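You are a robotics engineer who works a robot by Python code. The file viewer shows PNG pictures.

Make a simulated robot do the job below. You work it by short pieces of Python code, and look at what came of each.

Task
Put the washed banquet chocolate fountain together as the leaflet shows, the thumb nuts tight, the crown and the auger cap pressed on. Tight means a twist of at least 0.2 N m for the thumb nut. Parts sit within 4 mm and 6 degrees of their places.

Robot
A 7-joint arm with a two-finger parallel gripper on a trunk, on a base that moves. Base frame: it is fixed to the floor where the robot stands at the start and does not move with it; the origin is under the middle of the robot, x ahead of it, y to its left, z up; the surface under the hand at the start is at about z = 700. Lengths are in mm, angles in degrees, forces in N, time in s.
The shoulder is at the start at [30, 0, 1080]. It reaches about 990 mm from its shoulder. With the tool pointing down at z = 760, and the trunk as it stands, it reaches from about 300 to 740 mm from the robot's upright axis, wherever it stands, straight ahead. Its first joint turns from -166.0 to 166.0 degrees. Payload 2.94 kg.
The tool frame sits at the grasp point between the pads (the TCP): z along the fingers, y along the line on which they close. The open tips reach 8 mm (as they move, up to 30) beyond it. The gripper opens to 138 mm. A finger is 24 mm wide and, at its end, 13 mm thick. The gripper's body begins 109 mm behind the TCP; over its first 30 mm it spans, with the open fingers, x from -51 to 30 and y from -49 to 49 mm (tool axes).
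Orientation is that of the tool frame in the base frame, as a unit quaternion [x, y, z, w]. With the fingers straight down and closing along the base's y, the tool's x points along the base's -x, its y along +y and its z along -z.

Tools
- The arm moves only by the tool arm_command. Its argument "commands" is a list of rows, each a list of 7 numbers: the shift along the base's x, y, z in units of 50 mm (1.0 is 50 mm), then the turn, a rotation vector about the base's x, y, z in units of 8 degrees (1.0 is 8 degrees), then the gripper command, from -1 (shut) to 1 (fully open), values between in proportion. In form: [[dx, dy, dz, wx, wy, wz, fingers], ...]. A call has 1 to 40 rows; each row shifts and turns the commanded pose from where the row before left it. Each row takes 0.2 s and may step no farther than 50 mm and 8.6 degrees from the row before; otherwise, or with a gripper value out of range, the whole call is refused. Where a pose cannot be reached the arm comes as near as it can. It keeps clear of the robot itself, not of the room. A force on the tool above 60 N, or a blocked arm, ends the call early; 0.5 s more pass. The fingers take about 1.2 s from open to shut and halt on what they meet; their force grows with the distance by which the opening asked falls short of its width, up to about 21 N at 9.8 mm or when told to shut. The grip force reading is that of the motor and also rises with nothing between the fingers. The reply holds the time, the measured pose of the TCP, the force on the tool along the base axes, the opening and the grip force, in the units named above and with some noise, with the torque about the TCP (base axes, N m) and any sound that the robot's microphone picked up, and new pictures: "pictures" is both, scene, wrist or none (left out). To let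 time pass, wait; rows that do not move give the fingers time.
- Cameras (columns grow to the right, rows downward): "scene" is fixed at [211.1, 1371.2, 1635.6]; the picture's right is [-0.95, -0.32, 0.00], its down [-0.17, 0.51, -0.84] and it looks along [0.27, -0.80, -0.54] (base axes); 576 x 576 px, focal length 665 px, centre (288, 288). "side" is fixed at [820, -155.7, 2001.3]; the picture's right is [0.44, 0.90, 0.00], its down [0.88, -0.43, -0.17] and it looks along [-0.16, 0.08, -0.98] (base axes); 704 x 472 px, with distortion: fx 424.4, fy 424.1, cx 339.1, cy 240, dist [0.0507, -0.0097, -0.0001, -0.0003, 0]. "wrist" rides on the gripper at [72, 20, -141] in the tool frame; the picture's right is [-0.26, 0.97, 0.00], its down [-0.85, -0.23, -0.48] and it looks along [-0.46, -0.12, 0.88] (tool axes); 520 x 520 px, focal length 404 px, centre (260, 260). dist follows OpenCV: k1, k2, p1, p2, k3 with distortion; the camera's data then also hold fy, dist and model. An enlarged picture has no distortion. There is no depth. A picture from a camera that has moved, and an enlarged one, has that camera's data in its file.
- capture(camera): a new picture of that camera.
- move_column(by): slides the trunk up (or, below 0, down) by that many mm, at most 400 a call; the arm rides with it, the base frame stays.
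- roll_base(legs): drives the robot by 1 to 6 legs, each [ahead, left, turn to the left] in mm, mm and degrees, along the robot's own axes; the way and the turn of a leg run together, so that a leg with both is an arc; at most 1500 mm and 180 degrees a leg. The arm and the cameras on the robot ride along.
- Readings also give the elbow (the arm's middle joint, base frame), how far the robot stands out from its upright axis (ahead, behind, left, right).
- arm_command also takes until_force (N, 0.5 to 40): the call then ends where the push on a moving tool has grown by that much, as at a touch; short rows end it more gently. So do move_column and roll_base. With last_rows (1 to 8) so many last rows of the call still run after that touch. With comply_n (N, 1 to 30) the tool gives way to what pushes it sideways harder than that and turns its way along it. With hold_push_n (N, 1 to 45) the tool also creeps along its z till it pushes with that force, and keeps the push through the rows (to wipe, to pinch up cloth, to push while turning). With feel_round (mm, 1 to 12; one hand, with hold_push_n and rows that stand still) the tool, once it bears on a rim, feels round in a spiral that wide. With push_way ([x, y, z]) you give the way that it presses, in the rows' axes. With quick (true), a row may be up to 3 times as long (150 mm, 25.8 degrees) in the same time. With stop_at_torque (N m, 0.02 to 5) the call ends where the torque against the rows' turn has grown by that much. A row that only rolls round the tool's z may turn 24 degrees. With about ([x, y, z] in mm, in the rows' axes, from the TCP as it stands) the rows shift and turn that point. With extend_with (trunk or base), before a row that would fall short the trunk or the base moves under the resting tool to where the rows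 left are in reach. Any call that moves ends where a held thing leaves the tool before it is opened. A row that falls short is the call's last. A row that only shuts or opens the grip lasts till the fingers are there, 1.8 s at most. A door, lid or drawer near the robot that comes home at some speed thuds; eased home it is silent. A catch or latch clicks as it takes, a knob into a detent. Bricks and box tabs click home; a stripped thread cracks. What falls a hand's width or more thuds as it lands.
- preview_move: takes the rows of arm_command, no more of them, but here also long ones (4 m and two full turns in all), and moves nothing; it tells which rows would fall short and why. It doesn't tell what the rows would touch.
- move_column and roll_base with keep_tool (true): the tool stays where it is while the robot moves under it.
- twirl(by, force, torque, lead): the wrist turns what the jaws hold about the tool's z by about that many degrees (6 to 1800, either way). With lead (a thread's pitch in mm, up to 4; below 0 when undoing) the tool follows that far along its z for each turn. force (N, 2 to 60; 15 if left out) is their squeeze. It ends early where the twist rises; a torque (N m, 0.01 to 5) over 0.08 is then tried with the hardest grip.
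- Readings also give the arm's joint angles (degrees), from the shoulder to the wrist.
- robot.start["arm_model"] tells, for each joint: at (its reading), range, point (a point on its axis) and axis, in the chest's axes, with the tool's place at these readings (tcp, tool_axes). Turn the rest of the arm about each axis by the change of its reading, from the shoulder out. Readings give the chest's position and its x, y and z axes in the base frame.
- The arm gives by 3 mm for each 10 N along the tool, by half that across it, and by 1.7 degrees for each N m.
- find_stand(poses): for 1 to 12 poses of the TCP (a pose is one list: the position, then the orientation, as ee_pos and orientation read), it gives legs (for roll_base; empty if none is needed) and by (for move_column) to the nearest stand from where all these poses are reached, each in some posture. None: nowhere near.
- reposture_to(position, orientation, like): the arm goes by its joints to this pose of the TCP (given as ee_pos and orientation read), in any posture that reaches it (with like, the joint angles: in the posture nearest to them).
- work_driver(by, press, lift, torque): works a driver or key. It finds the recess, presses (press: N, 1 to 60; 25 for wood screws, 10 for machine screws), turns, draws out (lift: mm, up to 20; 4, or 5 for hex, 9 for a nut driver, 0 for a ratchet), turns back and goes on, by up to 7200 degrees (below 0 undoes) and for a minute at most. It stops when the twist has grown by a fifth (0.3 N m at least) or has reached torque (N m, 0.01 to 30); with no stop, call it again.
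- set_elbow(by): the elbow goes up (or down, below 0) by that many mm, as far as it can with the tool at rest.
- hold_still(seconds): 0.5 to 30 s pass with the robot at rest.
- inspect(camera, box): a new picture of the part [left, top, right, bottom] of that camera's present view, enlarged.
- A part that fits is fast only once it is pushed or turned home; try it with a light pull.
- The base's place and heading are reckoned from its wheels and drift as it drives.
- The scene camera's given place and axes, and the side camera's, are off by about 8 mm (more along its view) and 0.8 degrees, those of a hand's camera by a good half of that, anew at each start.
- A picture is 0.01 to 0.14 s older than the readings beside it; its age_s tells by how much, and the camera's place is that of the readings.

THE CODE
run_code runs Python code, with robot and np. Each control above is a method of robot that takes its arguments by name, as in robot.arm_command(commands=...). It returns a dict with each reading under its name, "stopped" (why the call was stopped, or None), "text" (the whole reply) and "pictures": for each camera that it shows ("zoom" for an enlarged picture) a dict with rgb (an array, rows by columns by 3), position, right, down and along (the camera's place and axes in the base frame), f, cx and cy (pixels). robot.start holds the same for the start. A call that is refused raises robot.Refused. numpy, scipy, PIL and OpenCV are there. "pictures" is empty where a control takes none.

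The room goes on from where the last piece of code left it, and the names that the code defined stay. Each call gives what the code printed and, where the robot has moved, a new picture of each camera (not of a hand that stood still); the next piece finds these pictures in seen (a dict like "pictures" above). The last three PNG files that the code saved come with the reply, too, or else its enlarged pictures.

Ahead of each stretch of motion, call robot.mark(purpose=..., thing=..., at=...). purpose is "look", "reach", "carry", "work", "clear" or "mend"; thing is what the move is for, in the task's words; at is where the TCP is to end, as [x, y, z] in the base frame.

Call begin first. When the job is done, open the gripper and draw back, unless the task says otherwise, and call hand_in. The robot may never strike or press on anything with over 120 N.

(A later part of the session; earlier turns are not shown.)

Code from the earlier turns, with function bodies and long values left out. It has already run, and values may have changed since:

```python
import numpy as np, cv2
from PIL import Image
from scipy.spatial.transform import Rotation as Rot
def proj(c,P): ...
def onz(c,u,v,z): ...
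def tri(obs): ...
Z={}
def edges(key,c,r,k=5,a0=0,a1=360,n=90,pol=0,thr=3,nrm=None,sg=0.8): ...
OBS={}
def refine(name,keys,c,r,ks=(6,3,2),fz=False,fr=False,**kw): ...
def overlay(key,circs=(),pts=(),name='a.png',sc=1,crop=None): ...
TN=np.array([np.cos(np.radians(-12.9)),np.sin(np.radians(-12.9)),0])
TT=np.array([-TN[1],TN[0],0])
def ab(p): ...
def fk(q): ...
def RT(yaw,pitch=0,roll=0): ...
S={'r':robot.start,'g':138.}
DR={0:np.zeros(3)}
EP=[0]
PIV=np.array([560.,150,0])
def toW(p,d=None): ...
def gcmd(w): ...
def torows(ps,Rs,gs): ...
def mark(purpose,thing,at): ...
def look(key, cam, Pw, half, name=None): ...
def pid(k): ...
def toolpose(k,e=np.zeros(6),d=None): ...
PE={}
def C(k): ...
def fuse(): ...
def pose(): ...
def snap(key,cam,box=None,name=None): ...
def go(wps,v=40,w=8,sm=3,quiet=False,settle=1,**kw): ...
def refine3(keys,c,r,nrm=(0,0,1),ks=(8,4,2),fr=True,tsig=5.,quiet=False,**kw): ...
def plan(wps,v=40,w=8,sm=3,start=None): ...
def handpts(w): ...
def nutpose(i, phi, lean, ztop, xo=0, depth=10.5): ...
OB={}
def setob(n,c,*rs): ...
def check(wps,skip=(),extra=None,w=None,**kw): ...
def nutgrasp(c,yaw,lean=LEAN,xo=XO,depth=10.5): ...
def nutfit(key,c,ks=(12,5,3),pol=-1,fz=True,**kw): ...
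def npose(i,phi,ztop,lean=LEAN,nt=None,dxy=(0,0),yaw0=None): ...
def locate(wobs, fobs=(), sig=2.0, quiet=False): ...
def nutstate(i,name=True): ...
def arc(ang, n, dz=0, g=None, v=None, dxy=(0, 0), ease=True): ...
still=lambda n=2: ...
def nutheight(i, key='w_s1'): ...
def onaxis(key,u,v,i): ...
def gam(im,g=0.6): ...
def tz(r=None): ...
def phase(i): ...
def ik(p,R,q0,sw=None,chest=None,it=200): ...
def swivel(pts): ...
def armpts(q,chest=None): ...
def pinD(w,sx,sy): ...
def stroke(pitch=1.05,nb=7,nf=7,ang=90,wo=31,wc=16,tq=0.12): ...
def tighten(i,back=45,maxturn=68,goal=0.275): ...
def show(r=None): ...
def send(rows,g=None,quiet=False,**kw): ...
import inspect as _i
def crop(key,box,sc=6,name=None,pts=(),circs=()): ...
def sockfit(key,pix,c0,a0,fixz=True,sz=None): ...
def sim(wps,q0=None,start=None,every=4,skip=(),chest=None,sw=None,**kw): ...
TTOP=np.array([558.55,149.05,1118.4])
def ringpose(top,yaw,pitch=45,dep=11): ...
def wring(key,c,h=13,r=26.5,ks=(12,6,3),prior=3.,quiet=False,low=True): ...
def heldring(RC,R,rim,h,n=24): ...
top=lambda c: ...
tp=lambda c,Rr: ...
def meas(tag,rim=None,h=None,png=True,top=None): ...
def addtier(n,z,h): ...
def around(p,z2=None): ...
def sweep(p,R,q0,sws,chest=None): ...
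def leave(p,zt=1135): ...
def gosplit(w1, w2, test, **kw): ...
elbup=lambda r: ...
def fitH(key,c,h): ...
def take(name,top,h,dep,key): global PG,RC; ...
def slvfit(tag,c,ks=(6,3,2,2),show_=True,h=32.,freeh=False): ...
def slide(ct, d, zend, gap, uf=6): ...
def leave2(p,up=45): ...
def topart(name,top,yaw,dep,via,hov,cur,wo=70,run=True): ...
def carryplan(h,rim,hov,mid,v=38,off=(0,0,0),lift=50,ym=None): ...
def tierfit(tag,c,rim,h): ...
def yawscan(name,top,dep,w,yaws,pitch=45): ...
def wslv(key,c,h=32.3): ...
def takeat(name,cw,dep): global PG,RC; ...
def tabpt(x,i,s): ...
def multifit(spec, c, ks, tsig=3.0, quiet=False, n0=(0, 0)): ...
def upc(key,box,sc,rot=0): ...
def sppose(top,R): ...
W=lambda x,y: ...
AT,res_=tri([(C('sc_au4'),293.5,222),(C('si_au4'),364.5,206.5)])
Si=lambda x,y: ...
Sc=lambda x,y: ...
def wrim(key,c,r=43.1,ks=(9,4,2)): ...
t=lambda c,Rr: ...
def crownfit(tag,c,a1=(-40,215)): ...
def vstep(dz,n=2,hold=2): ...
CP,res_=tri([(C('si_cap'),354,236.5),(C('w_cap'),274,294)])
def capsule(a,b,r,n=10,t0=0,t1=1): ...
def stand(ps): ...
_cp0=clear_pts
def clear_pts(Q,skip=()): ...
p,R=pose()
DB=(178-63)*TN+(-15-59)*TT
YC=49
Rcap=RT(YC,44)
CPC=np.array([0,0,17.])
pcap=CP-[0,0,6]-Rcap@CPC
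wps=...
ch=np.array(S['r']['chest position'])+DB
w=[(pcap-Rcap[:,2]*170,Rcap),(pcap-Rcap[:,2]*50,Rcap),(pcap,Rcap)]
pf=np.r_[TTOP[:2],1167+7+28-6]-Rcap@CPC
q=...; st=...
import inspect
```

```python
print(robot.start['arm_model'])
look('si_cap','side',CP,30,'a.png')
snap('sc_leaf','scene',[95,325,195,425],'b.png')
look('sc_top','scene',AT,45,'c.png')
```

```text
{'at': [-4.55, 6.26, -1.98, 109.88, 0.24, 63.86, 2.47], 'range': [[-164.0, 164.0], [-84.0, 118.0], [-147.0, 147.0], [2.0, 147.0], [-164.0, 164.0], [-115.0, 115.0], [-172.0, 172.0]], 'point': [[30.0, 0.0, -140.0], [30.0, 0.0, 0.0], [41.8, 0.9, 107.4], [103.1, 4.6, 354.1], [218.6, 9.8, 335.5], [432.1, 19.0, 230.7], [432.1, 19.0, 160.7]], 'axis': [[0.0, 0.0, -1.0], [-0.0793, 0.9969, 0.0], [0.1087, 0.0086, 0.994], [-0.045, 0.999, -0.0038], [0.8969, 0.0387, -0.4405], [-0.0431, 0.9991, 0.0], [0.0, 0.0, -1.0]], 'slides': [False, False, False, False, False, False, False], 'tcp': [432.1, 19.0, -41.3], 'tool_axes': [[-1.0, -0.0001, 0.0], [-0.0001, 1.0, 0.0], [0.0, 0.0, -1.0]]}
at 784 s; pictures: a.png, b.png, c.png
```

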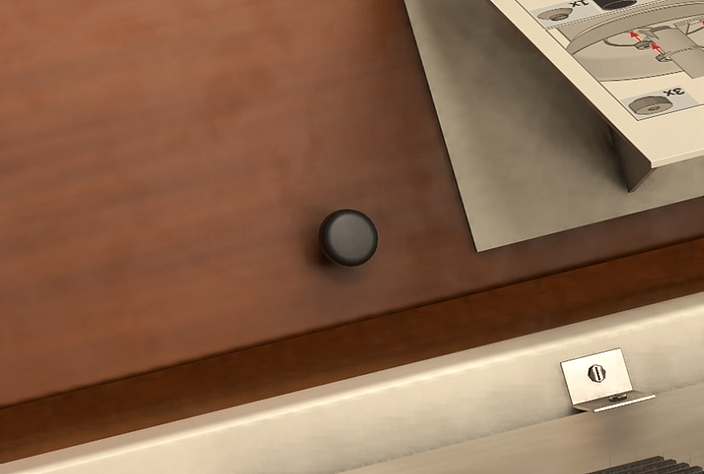

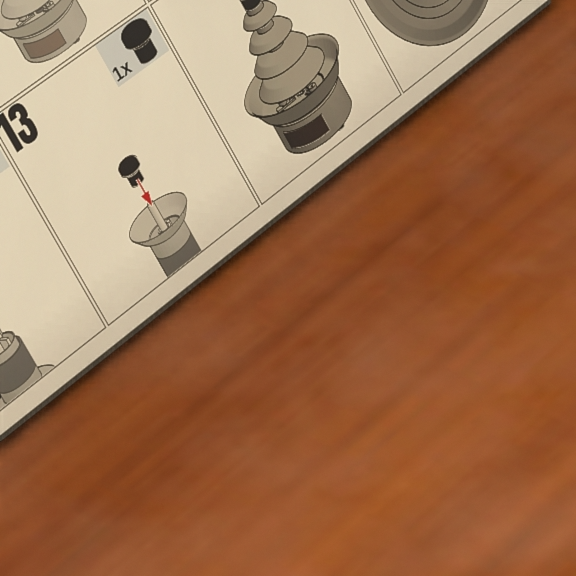

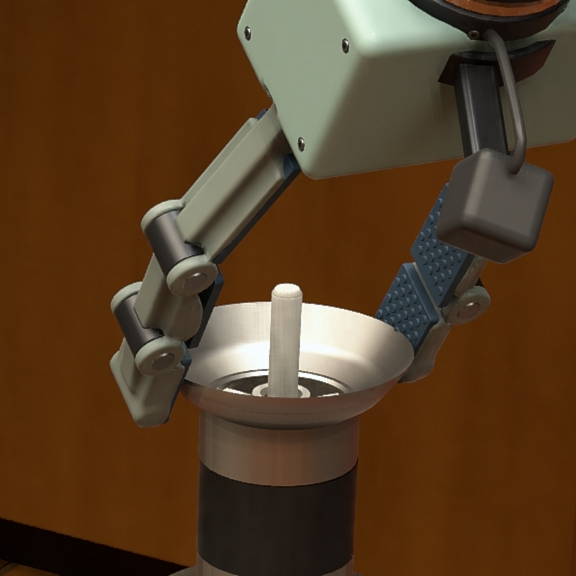

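```python
p,R=pose(); print(p,CP,Rcap,pcap)
DB=np.array([95.6,-97.8,0]); ch0=np.array(S['r']['chest position'])
for up in (0,75):
    ch=ch0+DB+[0,0,up]; p1=p+DB+[0,0,75]
    q0=S['r']['joint angles']
    if up==0:
        q0,_=ik(p+[0,0,75],R,np.radians(q0)); q0=np.degrees(q0)
    pre=pcap-Rcap[:,2]*70+[0,0,25]
    wps=[([740,-30,1170],RT(-5,38),70,40),([830,-20,940],RT(36,44),46,40),(pre,Rcap,44,35),(pcap,Rcap,44,20)]
    print('up',up); qq,_=sim(wps,q0=q0,start=(p1,R),chest=ch,every=2)
print(robot.preview_move(commands=[[0,0,1,0,0,0,0.1]]))
```

```text
[ 555.33  153.82 1156.52] [990.23 141.33 727.27] [[-0.47 -0.75  0.46]
 [-0.54  0.66  0.52]
 [-0.69  0.   -0.72]] [982.48 132.41 733.5 ]
up 0
0 [ 657.   50. 1228.] q [-57.   8. -32.  65. -26.  94.  63.] e 0.0 dq 3 sw 7 elbow [ 261.    4. 1313.] wrist [ 547.  151. 1455.] table 99
2 [ 686.   22. 1208.] q [-55.   2. -33.  75. -26.  80.  51.] e 0.0 dq 8 sw 2 elbow [ 241.  -30. 1319.] wrist [ 549.   98. 1430.] table 99
4 [ 720.  -11. 1183.] q [-51.  -2. -37.  84. -19.  65.  30.] e 0.0 dq 12 sw -1 elbow [ 228.  -53. 1321.] wrist [ 561.   27. 1401.] table 99
6 [ 753.  -28. 1137.] q [-47.  -1. -43.  92.  -3.  50.   4.] e 0.0 dq 14 sw -1 elbow [ 232.  -55. 1321.] wrist [ 582.  -31. 1349.] table 99
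8 [ 782.  -25. 1064.] q [-38.   6. -43.  99.  25.  40. -31.] e 0.0 dq 20 sw 5 elbow [ 263.  -36. 1317.] wrist [ 610.  -70. 1270.] table 99
10 [810. -22. 990.] q [-22.  16. -34. 101.  54.  41. -70.] e 0.0 dq 18 sw 10 elbow [ 323.  -25. 1300.] wrist [ 647. -107. 1190.] table 99
12 [843.  -6. 928.] q [-14.  26. -28.  97.  67.  45. -89.] e 0.0 dq 7 sw 13 elbow [ 387.  -25. 1270.] wrist [ 692. -119. 1124.] table 99
14 [882.  30. 883.] q [-12.  36. -24.  89.  71.  46. -93.] e 0.0 dq 5 sw 14 elbow [ 435.  -17. 1234.] wrist [ 741.  -96. 1079.] table 99
16 [921.  68. 841.] q [-12.  46. -21.  78.  72.  47. -93.] e 0.0 dq 6 sw 15 elbow [ 478.   -8. 1188.] wrist [ 790.  -68. 1036.] f_cr 80
18 [952.  98. 801.] q [-12.  55. -20.  68.  72.  48. -91.] e 0.0 dq 5 sw 16 elbow [ 510.   -1. 1142.] wrist [827. -44. 997.] f_cr 54
20 [968. 116. 767.] q [-12.  61. -19.  62.  72.  46. -90.] e 0.0 dq 3 sw 17 elbow [ 526.    4. 1109.] wrist [844. -26. 962.] f_t4 49
22 [980. 130. 739.] q [-12.  66. -19.  57.  73.  45. -89.] e 0.0 dq 2 sw 17 elbow [ 537.    8. 1080.] wrist [856. -13. 935.] f_t4 35
23 [982. 132. 734.] q [-12.  67. -19.  56.  73.  45. -88.] e 0.0 dq 1 sw 17 elbow [ 539.    9. 1074.] wrist [859. -10. 929.] f_t4 31
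up 75
0 [ 657.   50. 1228.] q [-60.   4. -31.  82. -30.  84.  72.] e 0.0 dq 3 sw 3 elbow [ 244.  -16. 1393.] wrist [ 547.  151. 1455.] table 99
2 [ 686.   22. 1208.] q [-58.  -1. -34.  91. -30.  70.  59.] e 0.0 dq 8 sw -1 elbow [ 230.  -44. 1396.] wrist [ 549.   98. 1430.] table 99
4 [ 720.  -11. 1183.] q [-55.  -4. -40.  98. -23.  54.  37.] e 0.0 dq 12 sw -3 elbow [ 222.  -63. 1397.] wrist [ 561.   27. 1401.] table 99
6 [ 753.  -28. 1137.] q [-51.  -0. -47. 104.  -3.  38.   5.] e 0.0 dq 18 sw -0 elbow [ 234.  -53. 1396.] wrist [ 582.  -31. 1349.] table 99
8 [ 782.  -25. 1064.] q [-33.   9. -39. 108.  36.  30. -44.] e 0.0 dq 25 sw 6 elbow [ 281.  -27. 1387.] wrist [ 610.  -70. 1270.] table 99
10 [810. -22. 990.] q [-16.  20. -28. 108.  67.  35. -85.] e 0.0 dq 18 sw 10 elbow [ 352.  -27. 1363.] wrist [ 647. -107. 1190.] table 99
12 [843.  -6. 928.] q [  -9.   32.  -22.  101.   77.   40. -103.] e 0.0 dq 6 sw 11 elbow [ 417.  -32. 1325.] wrist [ 692. -119. 1124.] table 99
14 [882.  30. 883.] q [  -9.   42.  -19.   92.   79.   41. -104.] e 0.0 dq 5 sw 12 elbow [ 463.  -25. 1283.] wrist [ 741.  -96. 1079.] table 99
16 [921.  68. 841.] q [  -9.   52.  -17.   80.   78.   43. -102.] e 0.0 dq 6 sw 13 elbow [ 503.  -15. 1232.] wrist [ 790.  -68. 1036.] f_cr 93
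18 [952.  98. 801.] q [-10.  61. -17.  68.  77.  43. -99.] e 0.0 dq 5 sw 14 elbow [ 530.   -6. 1180.] wrist [827. -44. 997.] f_cr 60
20 [968. 116. 767.] q [-10.  68. -16.  60.  77.  43. -97.] e 0.0 dq 3 sw 15 elbow [ 543.   -1. 1142.] wrist [844. -26. 962.] f_cr 48
22 [980. 130. 739.] q [-11.  73. -16.  54.  77.  42. -94.] e 0.0 dq 3 sw 16 elbow [ 551.    3. 1108.] wrist [856. -13. 935.] f_cr 43
23 [982. 132. 734.] q [-11.  74. -16.  52.  77.  42. -94.] e 0.0 dq 2 sw 16 elbow [ 552.    4. 1101.] wrist [859. -10. 929.] f_t4 41
{'stopped': None, 'text': 'every row is in reach', 'every row is in reach': '', 'pictures': {}}
at 784 s; pictures: scene, wrist, side
```

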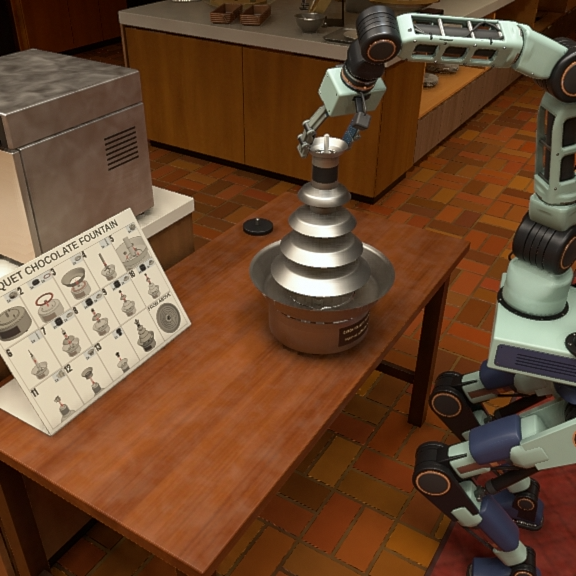

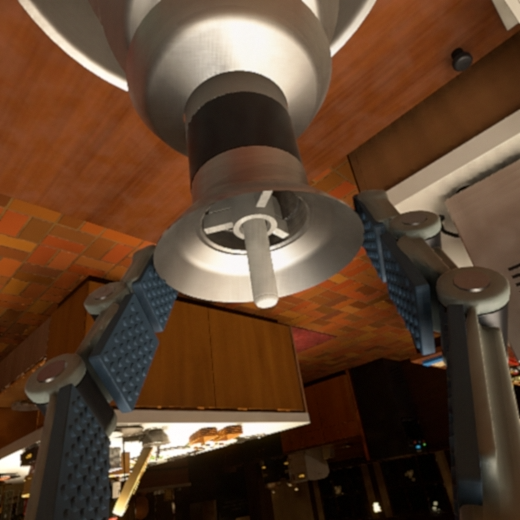

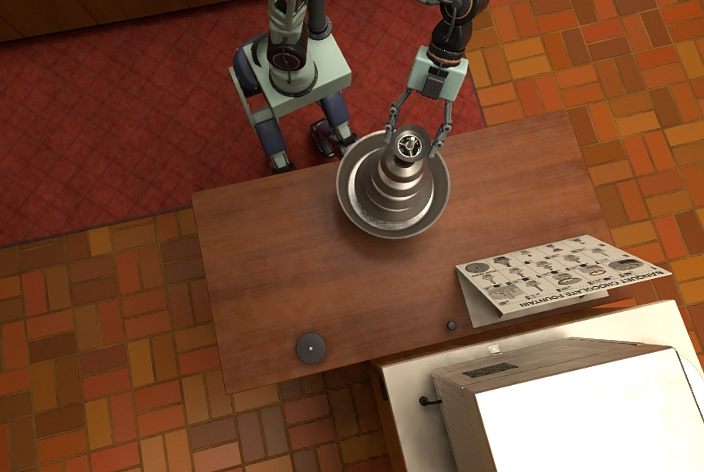

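```python
snap('sc_tr','scene',[376,230,576,430],'a.png'); snap('si_tr','side',[200,20,440,181],'b.png')
snap('sc_tr2','scene',[376,340,576,540],'c.png')
print(Z['sc_tr']['rgb'].shape,Z['si_tr']['rgb'].shape)
```

```text
(576, 576, 3) (474, 704, 3)
at 784 s; pictures: a.png, b.png, c.png
```

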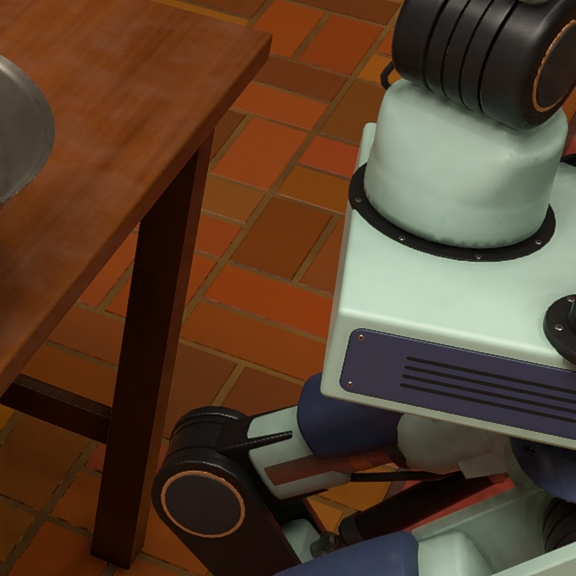

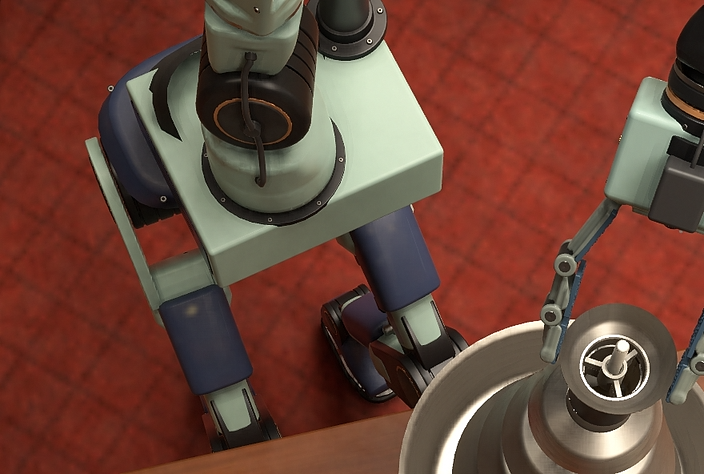

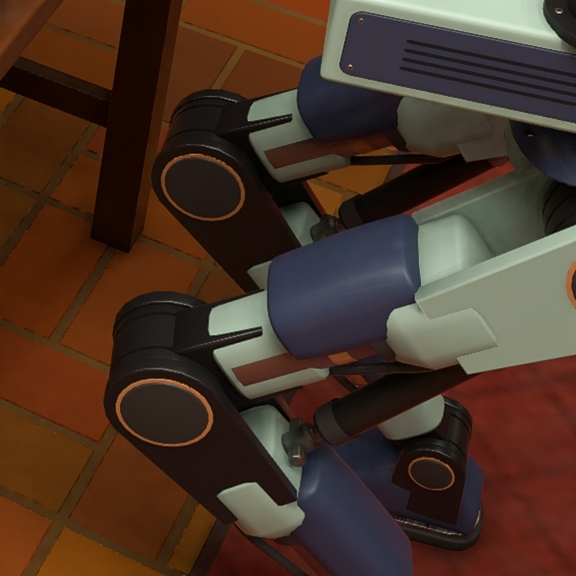

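```python
a_,b_=C('sc_tr'),C('si_tr')
for n,o in {'FL top':[(a_,338,314),(b_,441,150)],'FR top':[(a_,368,125),(b_,215,255)],'FL bot':[(a_,322,392),(b_,441,188)],'Lknee':[(C('sc_tr2'),164,412),(b_,462,345)]}.items():
    P,res=tri(o); print(n,P,res,'ab',ab(P),'after',ab(P+DB))
print(onz(C('sc_tr2'),164,412,300))
```

```text
FL top [171.92 208.5  809.86] [2.2 2.2] ab [121. 242.] after [236. 168.]
FR top [173.08 -54.59 811.22] [2.1 2.1] ab [181. -15.] after [296. -89.]
FL bot [172.53 209.47 739.08] [0.3 0.3] ab [121. 243.] after [236. 169.]
Lknee [227.1  234.61 389.7 ] [10.2 10.2] ab [169. 279.] after [284. 205.]
[237.09 158.66 300.  ]
at 784 s; pictures: none, as the robot has not moved
```

```python
p,R=pose()
wps=[(p+[0,0,18]-R[:,2]*3,None,None,12),(p+[6,-6,72],None,None,28)]
g0=S['g']; S['g']=102; check(wps,skip=('f_cr',),w=102); S['g']=g0
mark('clear','crown',p+[6,-6,72])
send([[0,0,-1.6/50,0,0,0,gcmd(72)],[0,0,0,0,0,0,gcmd(102)]],102)
go(wps)
look('sc_cr_after','scene',AT-[0,0,20],60,'a.png')
```

```text
6 rows [(29.9, 'f_sp', 'tip', 0), (33.4, 'tube', 'tip', 0), (37.5, 'f_s4', 'tip', 0), (44.9, 'auger', 'tip', 0)] | every row is in reach
t 785.1 tcp [ 555.65  153.48 1157.2 ] z [0.384, -0.387, -0.838] yaw -45.4 F [0.5, -0.2, 0.5]  T [0.02, -0.03, 0.01] w 101.5 gf 0.1 q [-60.2, 4.9, -31.3, 80.2, -29.2, 86.4, 74.1]
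t 786.7 tcp [ 560.69  146.31 1228.24] z [0.382, -0.385, -0.84] yaw -45.4 F [-0.3, 0.5, -0.4]  T [-0.03, -0.02, -0.01] w 101.5 gf 0.0 q [-55.9, 9.6, -32.1, 62.9, -25.7, 96.1, 64.4]
at 787 s; pictures: scene, wrist, side, a.png
```

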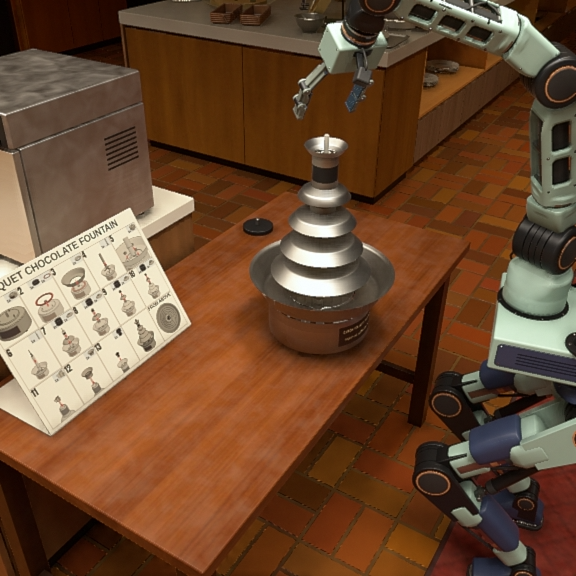

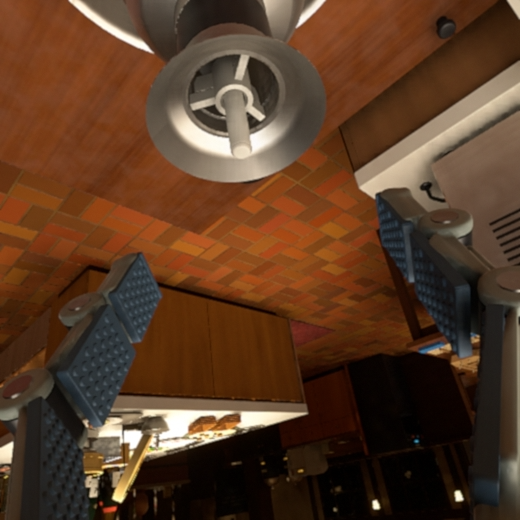

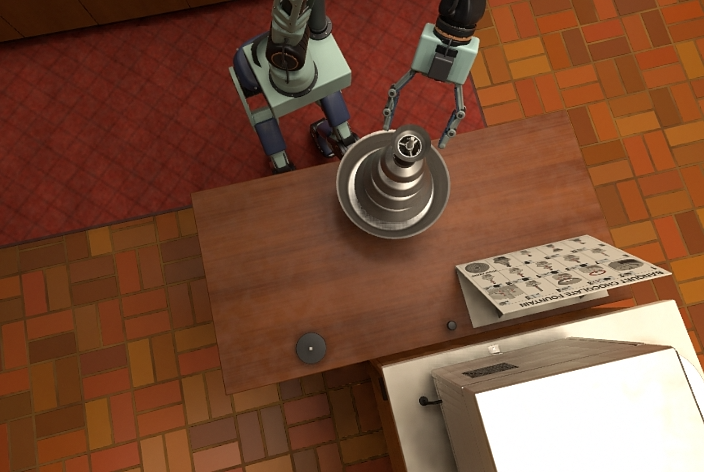

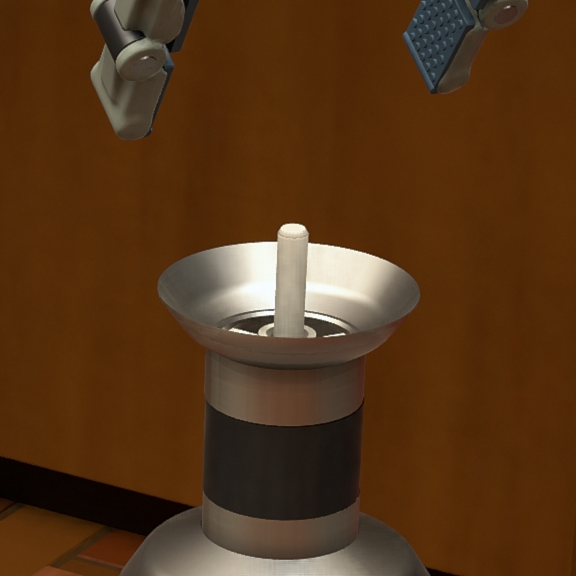

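```python
look('sc_at','scene',AT,30); look('si_at','side',AT,30); look('w_at','wrist',AT,25); look('w_cap0','wrist',CP-[0,0,12],30)
ims=[overlay(k,[(AT,3.8),(AT-[0,0,1.2],5),(np.r_[TTOP[:2],1145.6],43)],[],None) for k in ('sc_at','si_at','w_at')]
Image.fromarray(np.hstack([cv2.resize(i,(int(i.shape[1]*520/i.shape[0]),520)) for i in ims])).save('a.png')
Image.fromarray(np.hstack([Z['w_cap0']['rgb'],overlay('w_cap0',[(CP-[0,0,2],14.6),(CP-[0,0,11],14.6),(CP-[0,0,28],9.5)])])).save('b.png')
```

```text
at 787 s; pictures: a.png, b.png
```

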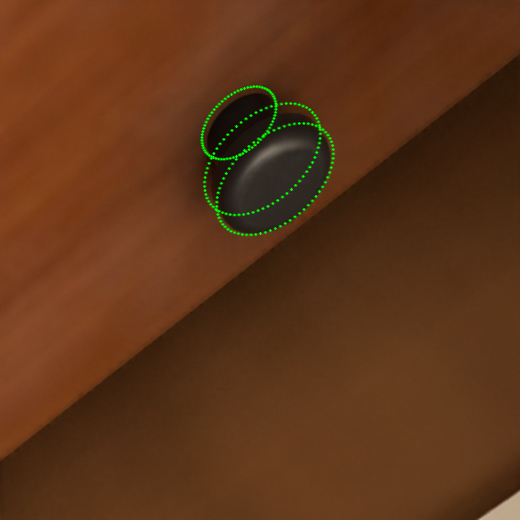

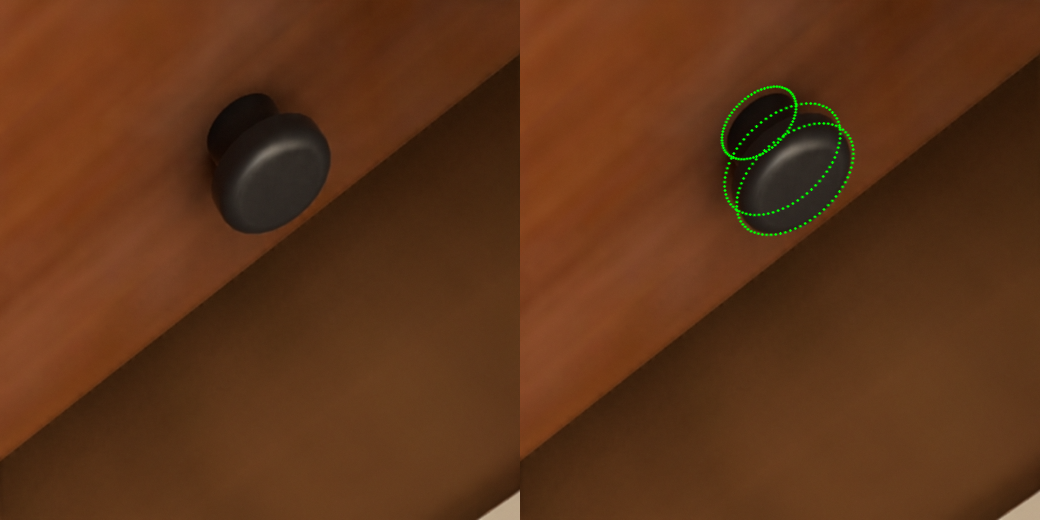

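View /tmp/a.png

```text
The path /tmp/a.png does not exist. Please provide a valid path.
```

```python
Image.fromarray(np.hstack([cv2.resize(i,(int(i.shape[1]*520/i.shape[0]),520)) for i in ims])).save('c.png')
DB=np.array([94,-125,0.]); p,R=pose(); ch=np.array(S['r']['chest position'])+DB
pre=pcap-Rcap[:,2]*70+[0,0,25]
wps=[([765,-45,1170],RT(-8,38),70,40),([840,-25,950],RT(36,44),46,40),(pre,Rcap,44,35),(pcap,Rcap,44,20)]
qq,_=sim(wps,start=(p+DB,R),chest=ch,every=2)
print(ab(np.array([74.2,43.7,0])+DB))
```

```text
0 [ 662.   17. 1224.] q [-55.   9. -32.  65. -26.  93.  62.] e 0.0 dq 3 sw 7 elbow [ 262.  -23. 1312.] wrist [ 553.  118. 1452.] table 99
2 [ 700.   -6. 1204.] q [-52.   5. -33.  73. -24.  79.  50.] e 0.0 dq 8 sw 4 elbow [ 251.  -45. 1317.] wrist [ 564.   71. 1427.] table 99
4 [ 745.  -32. 1180.] q [-46.   4. -35.  80. -15.  64.  29.] e 0.0 dq 11 sw 3 elbow [ 249.  -58. 1318.] wrist [ 586.    9. 1397.] table 99
6 [ 779.  -41. 1130.] q [-39.   5. -36.  88.   1.  49.   3.] e 0.0 dq 13 sw 4 elbow [ 257.  -61. 1317.] wrist [ 607.  -43. 1341.] table 99
8 [ 804.  -35. 1057.] q [-28.   9. -32.  96.  26.  39. -31.] e 0.0 dq 19 sw 6 elbow [ 284.  -57. 1312.] wrist [ 631.  -82. 1262.] table 99
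10 [828. -28. 984.] q [-13.  18. -22.  98.  51.  39. -68.] e 0.0 dq 17 sw 7 elbow [ 338.  -61. 1294.] wrist [ 667. -119. 1183.] table 99
12 [858.  -5. 927.] q [ -7.  27. -16.  93.  61.  41. -84.] e 0.0 dq 6 sw 8 elbow [ 394.  -65. 1266.] wrist [ 710. -122. 1122.] table 99
14 [893.  33. 883.] q [ -8.  36. -13.  86.  63.  41. -87.] e 0.0 dq 5 sw 8 elbow [ 438.  -57. 1231.] wrist [ 753.  -94. 1078.] table 99
16 [927.  70. 839.] q [ -8.  46. -11.  76.  64.  42. -87.] e 0.0 dq 5 sw 8 elbow [ 480.  -47. 1186.] wrist [ 797.  -66. 1034.] table 99
18 [954. 100. 799.] q [ -9.  55. -10.  66.  63.  42. -86.] e 0.0 dq 4 sw 9 elbow [ 510.  -37. 1141.] wrist [829. -43. 995.] f_cr 88
20 [969. 117. 766.] q [-10.  60. -10.  61.  63.  41. -85.] e 0.0 dq 3 sw 9 elbow [ 526.  -30. 1109.] wrist [845. -26. 962.] f_t4 79
22 [980. 130. 739.] q [-11.  65. -10.  55.  63.  40. -84.] e 0.0 dq 2 sw 9 elbow [ 536.  -24. 1080.] wrist [856. -13. 935.] f_t4 63
23 [982. 132. 734.] q [-11.  66. -10.  54.  63.  40. -83.] e 0.0 dq 1 sw 9 elbow [ 538.  -23. 1074.] wrist [859. -10. 929.] f_t4 60
[182. -42.]
at 787 s; pictures: c.png
```

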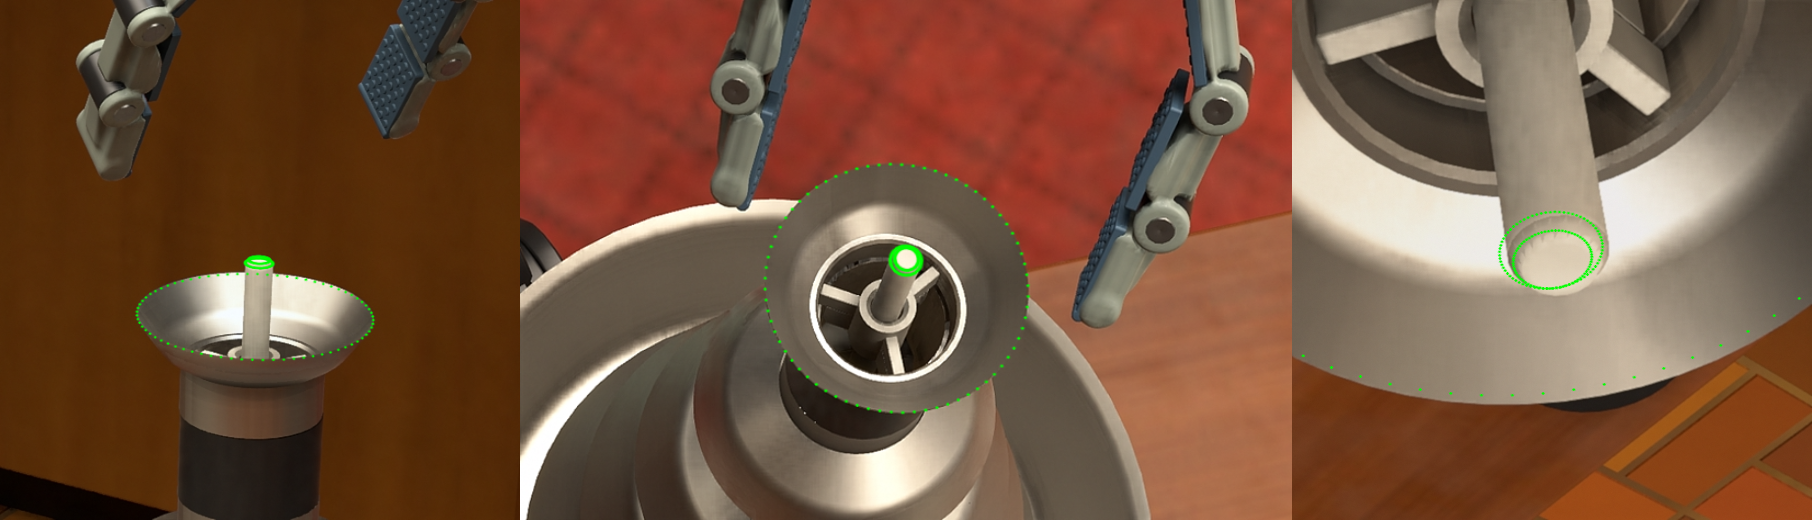

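```python
p,R=pose()
mark('reach','auger cap',pcap)
r=robot.roll_base(legs=[[94,-125,0]]); S['r']=r; EP[0]+=1; DR[EP[0]]=DR[EP[0]-1].copy()
print(r['text']); show()
```

```text
time: 788.6
ee_pos: [654.5, 22.0, 1227.6]
orientation: [0.369, 0.885, -0.11, 0.263]
contact_force: [0.3, 0.1, 0.4]
torque: [-0.01, -0.03, 0.01]
gripper_width: 101.5
grip_force: 0.1
joint angles: [-56.0, 9.6, -32.0, 63.0, -25.8, 96.1, 64.5]
elbow: [260.9, -18.3, 1310.0]
trunk travel left (down, up): [-181.0, 272.0]
robot x, y, heading: [169.1, -80.2, 0.4]
stands out: [546.0, 283.0, 283.0, 283.0]
chest position: [169.1, -80.7, 961.0]
chest axes: [[1.0, 0.0011, 0.0001], [-0.0011, 1.0, -0.0001], [-0.0001, 0.0001, 1.0]]
t 788.6 tcp [ 654.57   22.79 1227.25] z [0.383, -0.386, -0.839] yaw -45.4 F [0.3, 0.1, 0.4]  T [-0.01, -0.03, 0.01] w 101.5 gf 0.1 q [-56.0, 9.6, -32.0, 63.0, -25.8, 96.1, 64.5]
at 789 s; pictures: scene, wrist, side
```

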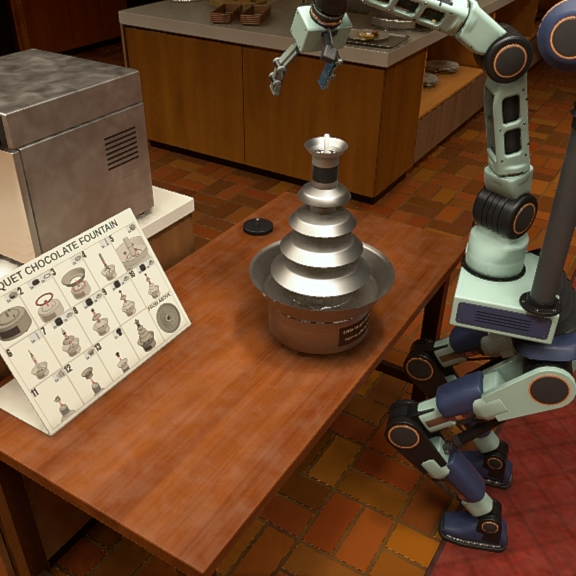

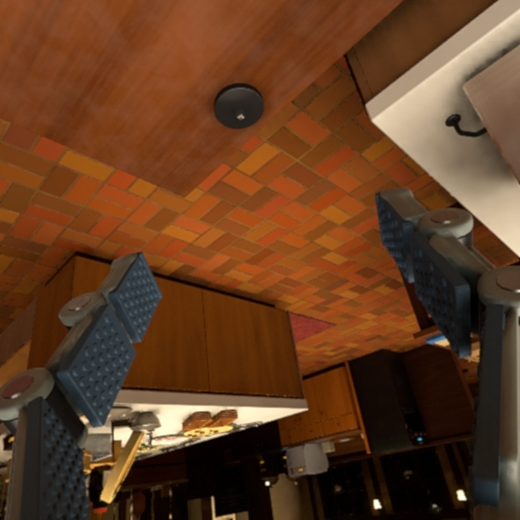

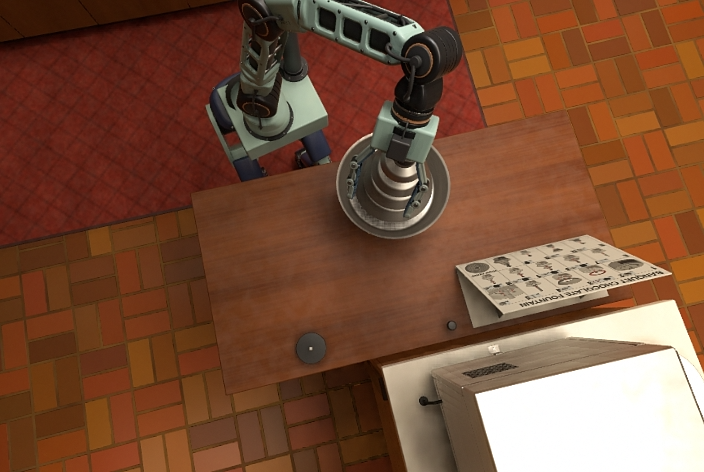

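```python
p,R=pose(); w=S['r']['gripper_width']
look('si_L2','side',p,60); look('sc_L2','scene',p,70); look('w_L2','wrist',[867.5,-263,713],60)
pins=[p+R@pinD(w,sx,sy) for sx in(-1,1) for sy in(-1,1)]
Image.fromarray(overlay('si_L2',[],pins[:2],None,2)).save('a.png'); Image.fromarray(overlay('sc_L2',[],pins,None,2)).save('b.png')
Image.fromarray(overlay('w_L2',[([867.46,-263,712],45),([867.5,-263,733],4)],[],None,1)).save('c.png')
for k in('si_L2','sc_L2'): print(k,[np.round(proj(C(k),P)[0]*2) for P in pins])
print({k:(v['c'],v['r']) for k,v in OBS.items() if 'stand' in k})
```

```text
si_L2 [array([318., 327.]), array([1106.,  594.]), array([361., 228.]), array([1132.,  488.])]
sc_L2 [array([893., 415.]), array([227., 493.]), array([950., 531.]), array([282., 614.])]
{'stand': (array([ 867.64, -262.37,  713.  ]), np.float64(43.66530188797528))}
at 789 s; pictures: a.png, b.png, c.png
```

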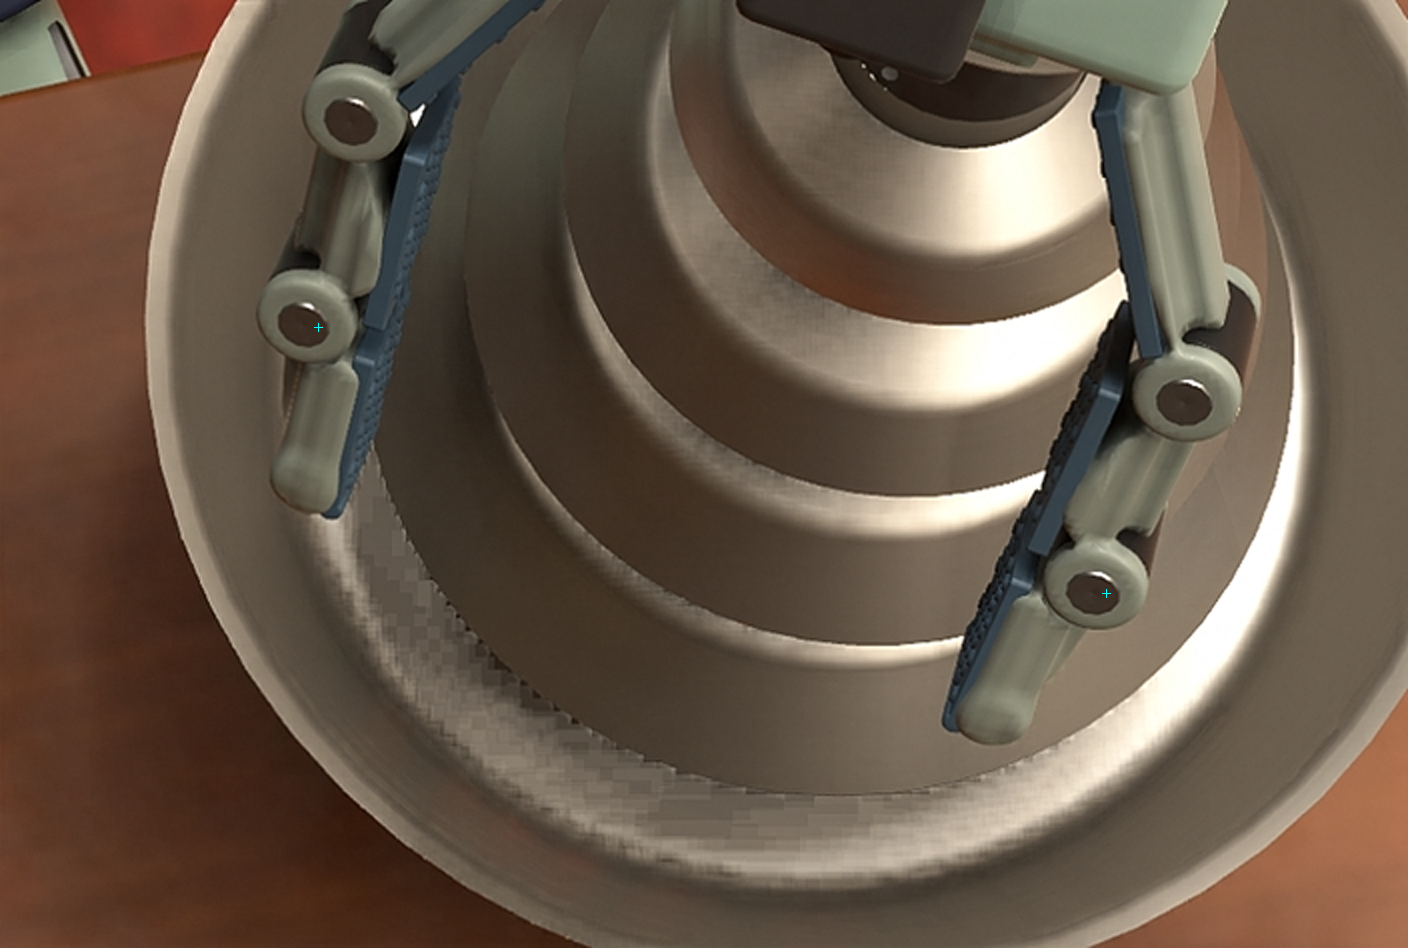

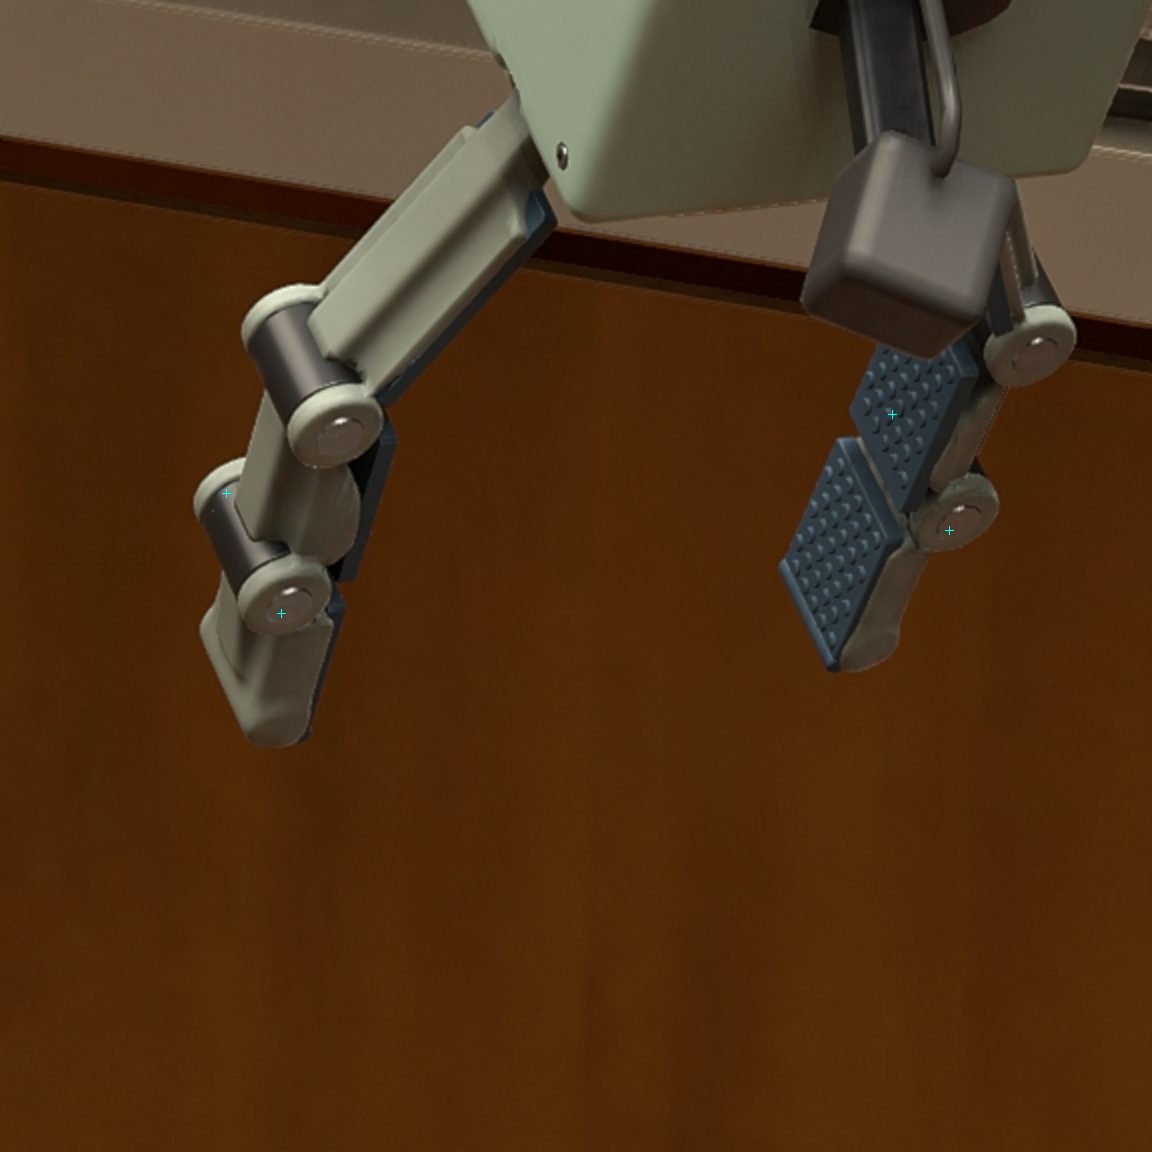

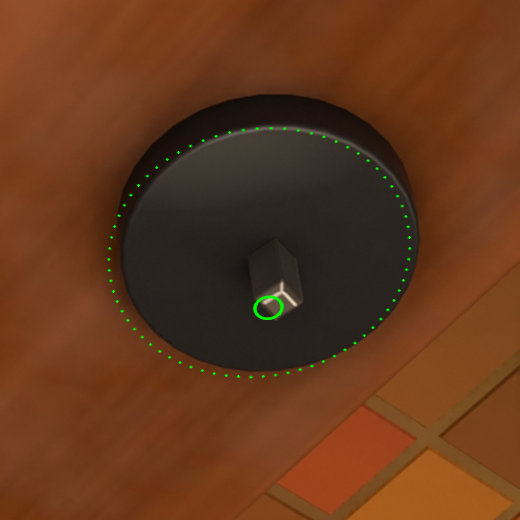

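```python
p,R=pose()
cs,rs=refine('st_tmp',['w_L2'],np.array([866.,-260,712.5]),44,ks=(12,6,3),fz=False,fr=False)
uv=proj(C('w_L2'),cs)[0]; print(uv)
p2,R2=locate([('w_L2',np.array([867.55,-262.7,712.5]),*uv)],[('si_L2',pinD(w,-1,-1),302.5/2,324.5/2),('si_L2',pinD(w,-1,1),1094/2,593/2),('sc_L2',pinD(w,1,-1),960/2,524/2),('sc_L2',pinD(w,1,1),288/2,606/2)],sig=3)
print(p2-p,np.degrees(Rot.from_matrix(R2@R.T).as_rotvec()),PIV)
```

```text
st_tmp [ 870.15 -260.95  711.32] r 44.29 med 0.37 [89]
[271.28 255.69]
pose error [-0.98 -1.97  0.83  0.02  0.07 -0.12] res [-0.17 -0.03  1.36  0.06 -0.8   0.32 -0.89 -0.44  1.73  0.24] sd [0.12 0.14 0.16]
[-0.98 -1.97  0.83] [ 0.02  0.07 -0.12] [560. 150.   0.]
at 789 s; pictures: none, as the robot has not moved
```

```python
DR[EP[0]]=DR[EP[0]]+np.array([-1.0,-1.7,-0.1]); PE.pop(pid('w_L2'),None)
p,R=pose(); print(p,DR)
pre=pcap-Rcap[:,2]*48+[0,0,12]
wps=[([765,-45,1170],RT(-8,38),70,40),([850,-15,940],RT(38,44),46,40),(pre-Rcap[:,2]*50+[0,0,10],Rcap,44,38),(pre,Rcap,44,22)]
check(wps); qq,_=sim(wps,every=3)
check(wps+[(pcap,Rcap,44,20)],skip=('cap',))
```

```text
[ 653.35   20.92 1227.25] {0: array([0., 0., 0.]), 1: array([ 1.24,  1.19, -0.05]), 2: array([ 0.24, -0.51, -0.15])}
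21 rows [(27.9, 'counter', 'tip', 20), (36.9, 'cap', 'tip', 20), (52.5, 'table', 'tip', 20), (53.9, 'oven', 'tip', 20)] | every row is in reach
0 [ 661.   16. 1223.] q [-56.   8. -32.  65. -26.  93.  63.] e 0.0 dq 3 sw 7 elbow [ 260.  -24. 1313.] wrist [ 551.  118. 1451.] table 99
3 [ 721.  -19. 1193.] q [-50.   4. -34.  77. -20.  72.  41.] e 0.0 dq 9 sw 3 elbow [ 248.  -53. 1318.] wrist [ 573.   42. 1413.] table 99
6 [ 779.  -40. 1133.] q [-39.   5. -36.  87.   0.  50.   5.] e 0.0 dq 13 sw 4 elbow [ 258.  -59. 1317.] wrist [ 608.  -39. 1345.] table 99
9 [ 818.  -26. 1027.] q [-22.  13. -27.  96.  37.  38. -46.] e 0.0 dq 18 sw 7 elbow [ 307.  -55. 1305.] wrist [ 649.  -92. 1230.] table 99
12 [861.  -2. 929.] q [ -7.  28. -15.  92.  60.  42. -83.] e 0.0 dq 7 sw 7 elbow [ 395.  -66. 1265.] wrist [ 713. -119. 1125.] table 99
15 [915.  56. 856.] q [ -7.  43. -10.  79.  62.  42. -88.] e 0.0 dq 5 sw 7 elbow [ 467.  -56. 1202.] wrist [ 784.  -80. 1051.] table 99
18 [952.  98. 797.] q [ -8.  55.  -9.  67.  62.  42. -87.] e 0.0 dq 3 sw 7 elbow [ 510.  -41. 1142.] wrist [828. -45. 992.] f_cr 92
20 [961. 107. 780.] q [ -9.  58.  -9.  64.  63.  41. -86.] e 0.0 dq 1 sw 8 elbow [ 518.  -37. 1125.] wrist [837. -35. 976.] f_cr 87
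23 rows [(6.0, 'table', 'tip', 22), (12.2, 'counter', 'tip', 22), (35.1, 'leaflet', 'tip', 22), (38.2, 'oven', 'tip', 22)] | every row is in reach
at 789 s; pictures: scene, wrist, side
```

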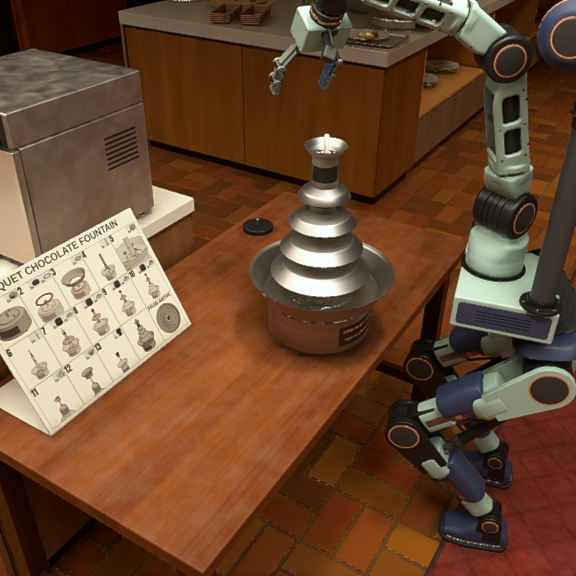

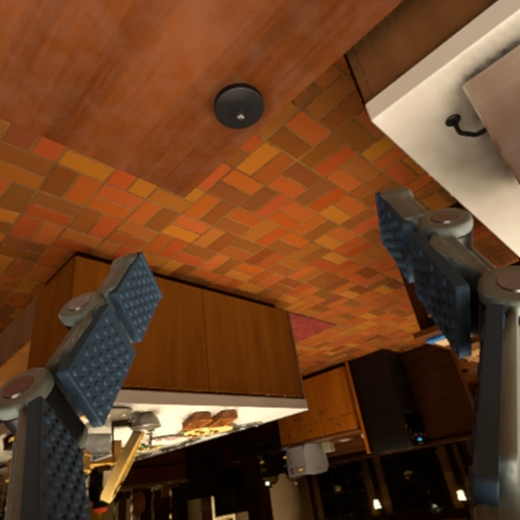

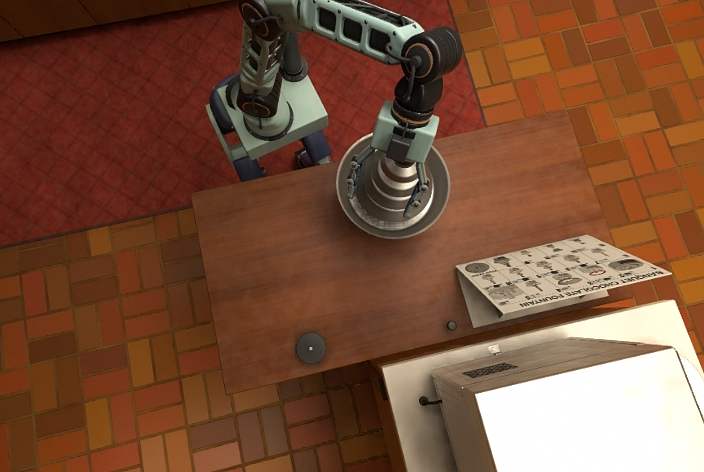

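```python
mark('reach','auger cap',pcap)
rows,g=plan(wps)
r=send(rows[:15],None); q=np.radians(r['joint angles']); sw=swivel(fk(q)[2]); print('swivel',sw,r['elbow'])
if not r['stopped'] and sw<18:
    r=send(rows[15:]+[[0,0,0,0,0,0,rows[-1][6]]],g); q=np.radians(r['joint angles']); print(swivel(fk(q)[2]),clear_pts(armpts(q)))
    p,R=pose(); look('w_cp1','wrist',CP-[0,0,12],35); look('si_cp1','side',(CP+p)/2,60)
    Image.fromarray(overlay('w_cp1',[(CP-[0,0,2],14.2),(CP-[0,0,9],14.2),(CP-[0,0,27.5],9.)],[],None,2)).save('a.png')
    Image.fromarray(overlay('si_cp1',[(CP-[0,0,2],14.2)],[p+R@pinD(r['gripper_width'],-1,s) for s in(-1,1)],None,2)).save('b.png')
```

```text
t 792.0 tcp [896.72  35.19 879.97] z [0.499, 0.482, -0.72] yaw 44.0 F [0.7, 0.5, 0.1]  T [0.01, 0.02, 0.01] w 43.7 gf 0.0 q [-6.8, 37.8, -12.2, 83.7, 62.2, 42.3, -87.1]
swivel 7.592944306751839 [445.8, -58.2, 1225.4]
t 793.6 tcp [960.31 106.35 780.75] z [0.455, 0.524, -0.72] yaw 49.0 F [-0.2, -0.8, 0.9]  T [0.01, -0.02, 0.04] w 43.7 gf 0.0 q [-9.4, 57.8, -10.2, 63.3, 63.2, 41.7, -85.8]
8.614881766943013 {'tube': np.float64(104.70651096104481), 'base': np.float64(211.53119829319675), 'cap': np.float64(310.3770154320436), 'stand': np.float64(289.4246575806575), 'auger': np.float64(122.13320764159063), 'f_t1': np.float64(159.15041407088782), 'f_s1': np.float64(168.34240487726552), 'f_t2': np.float64(126.42873183576295), 'f_s2': np.float64(138.34493876506133), 'f_t3': np.float64(102.44701859053956), 'f_s3': np.float64(116.72617534031514), 'f_t4': np.float64(90.04377082860836), 'f_s4': np.float64(100.959553002071), 'f_sp': np.float64(104.5343782243139), 'f_cr': np.float64(84.88220241215652), 'bowl': np.float64(143.42798204032098), 'table': np.float64(99.0), 'leaflet': np.float64(256.96388647422646), 'counter':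 np.float64(190.97061539566317), 'oven': np.float64(172.35229848250205)}
at 794 s; pictures: scene, wrist, side, a.png, b.png
```

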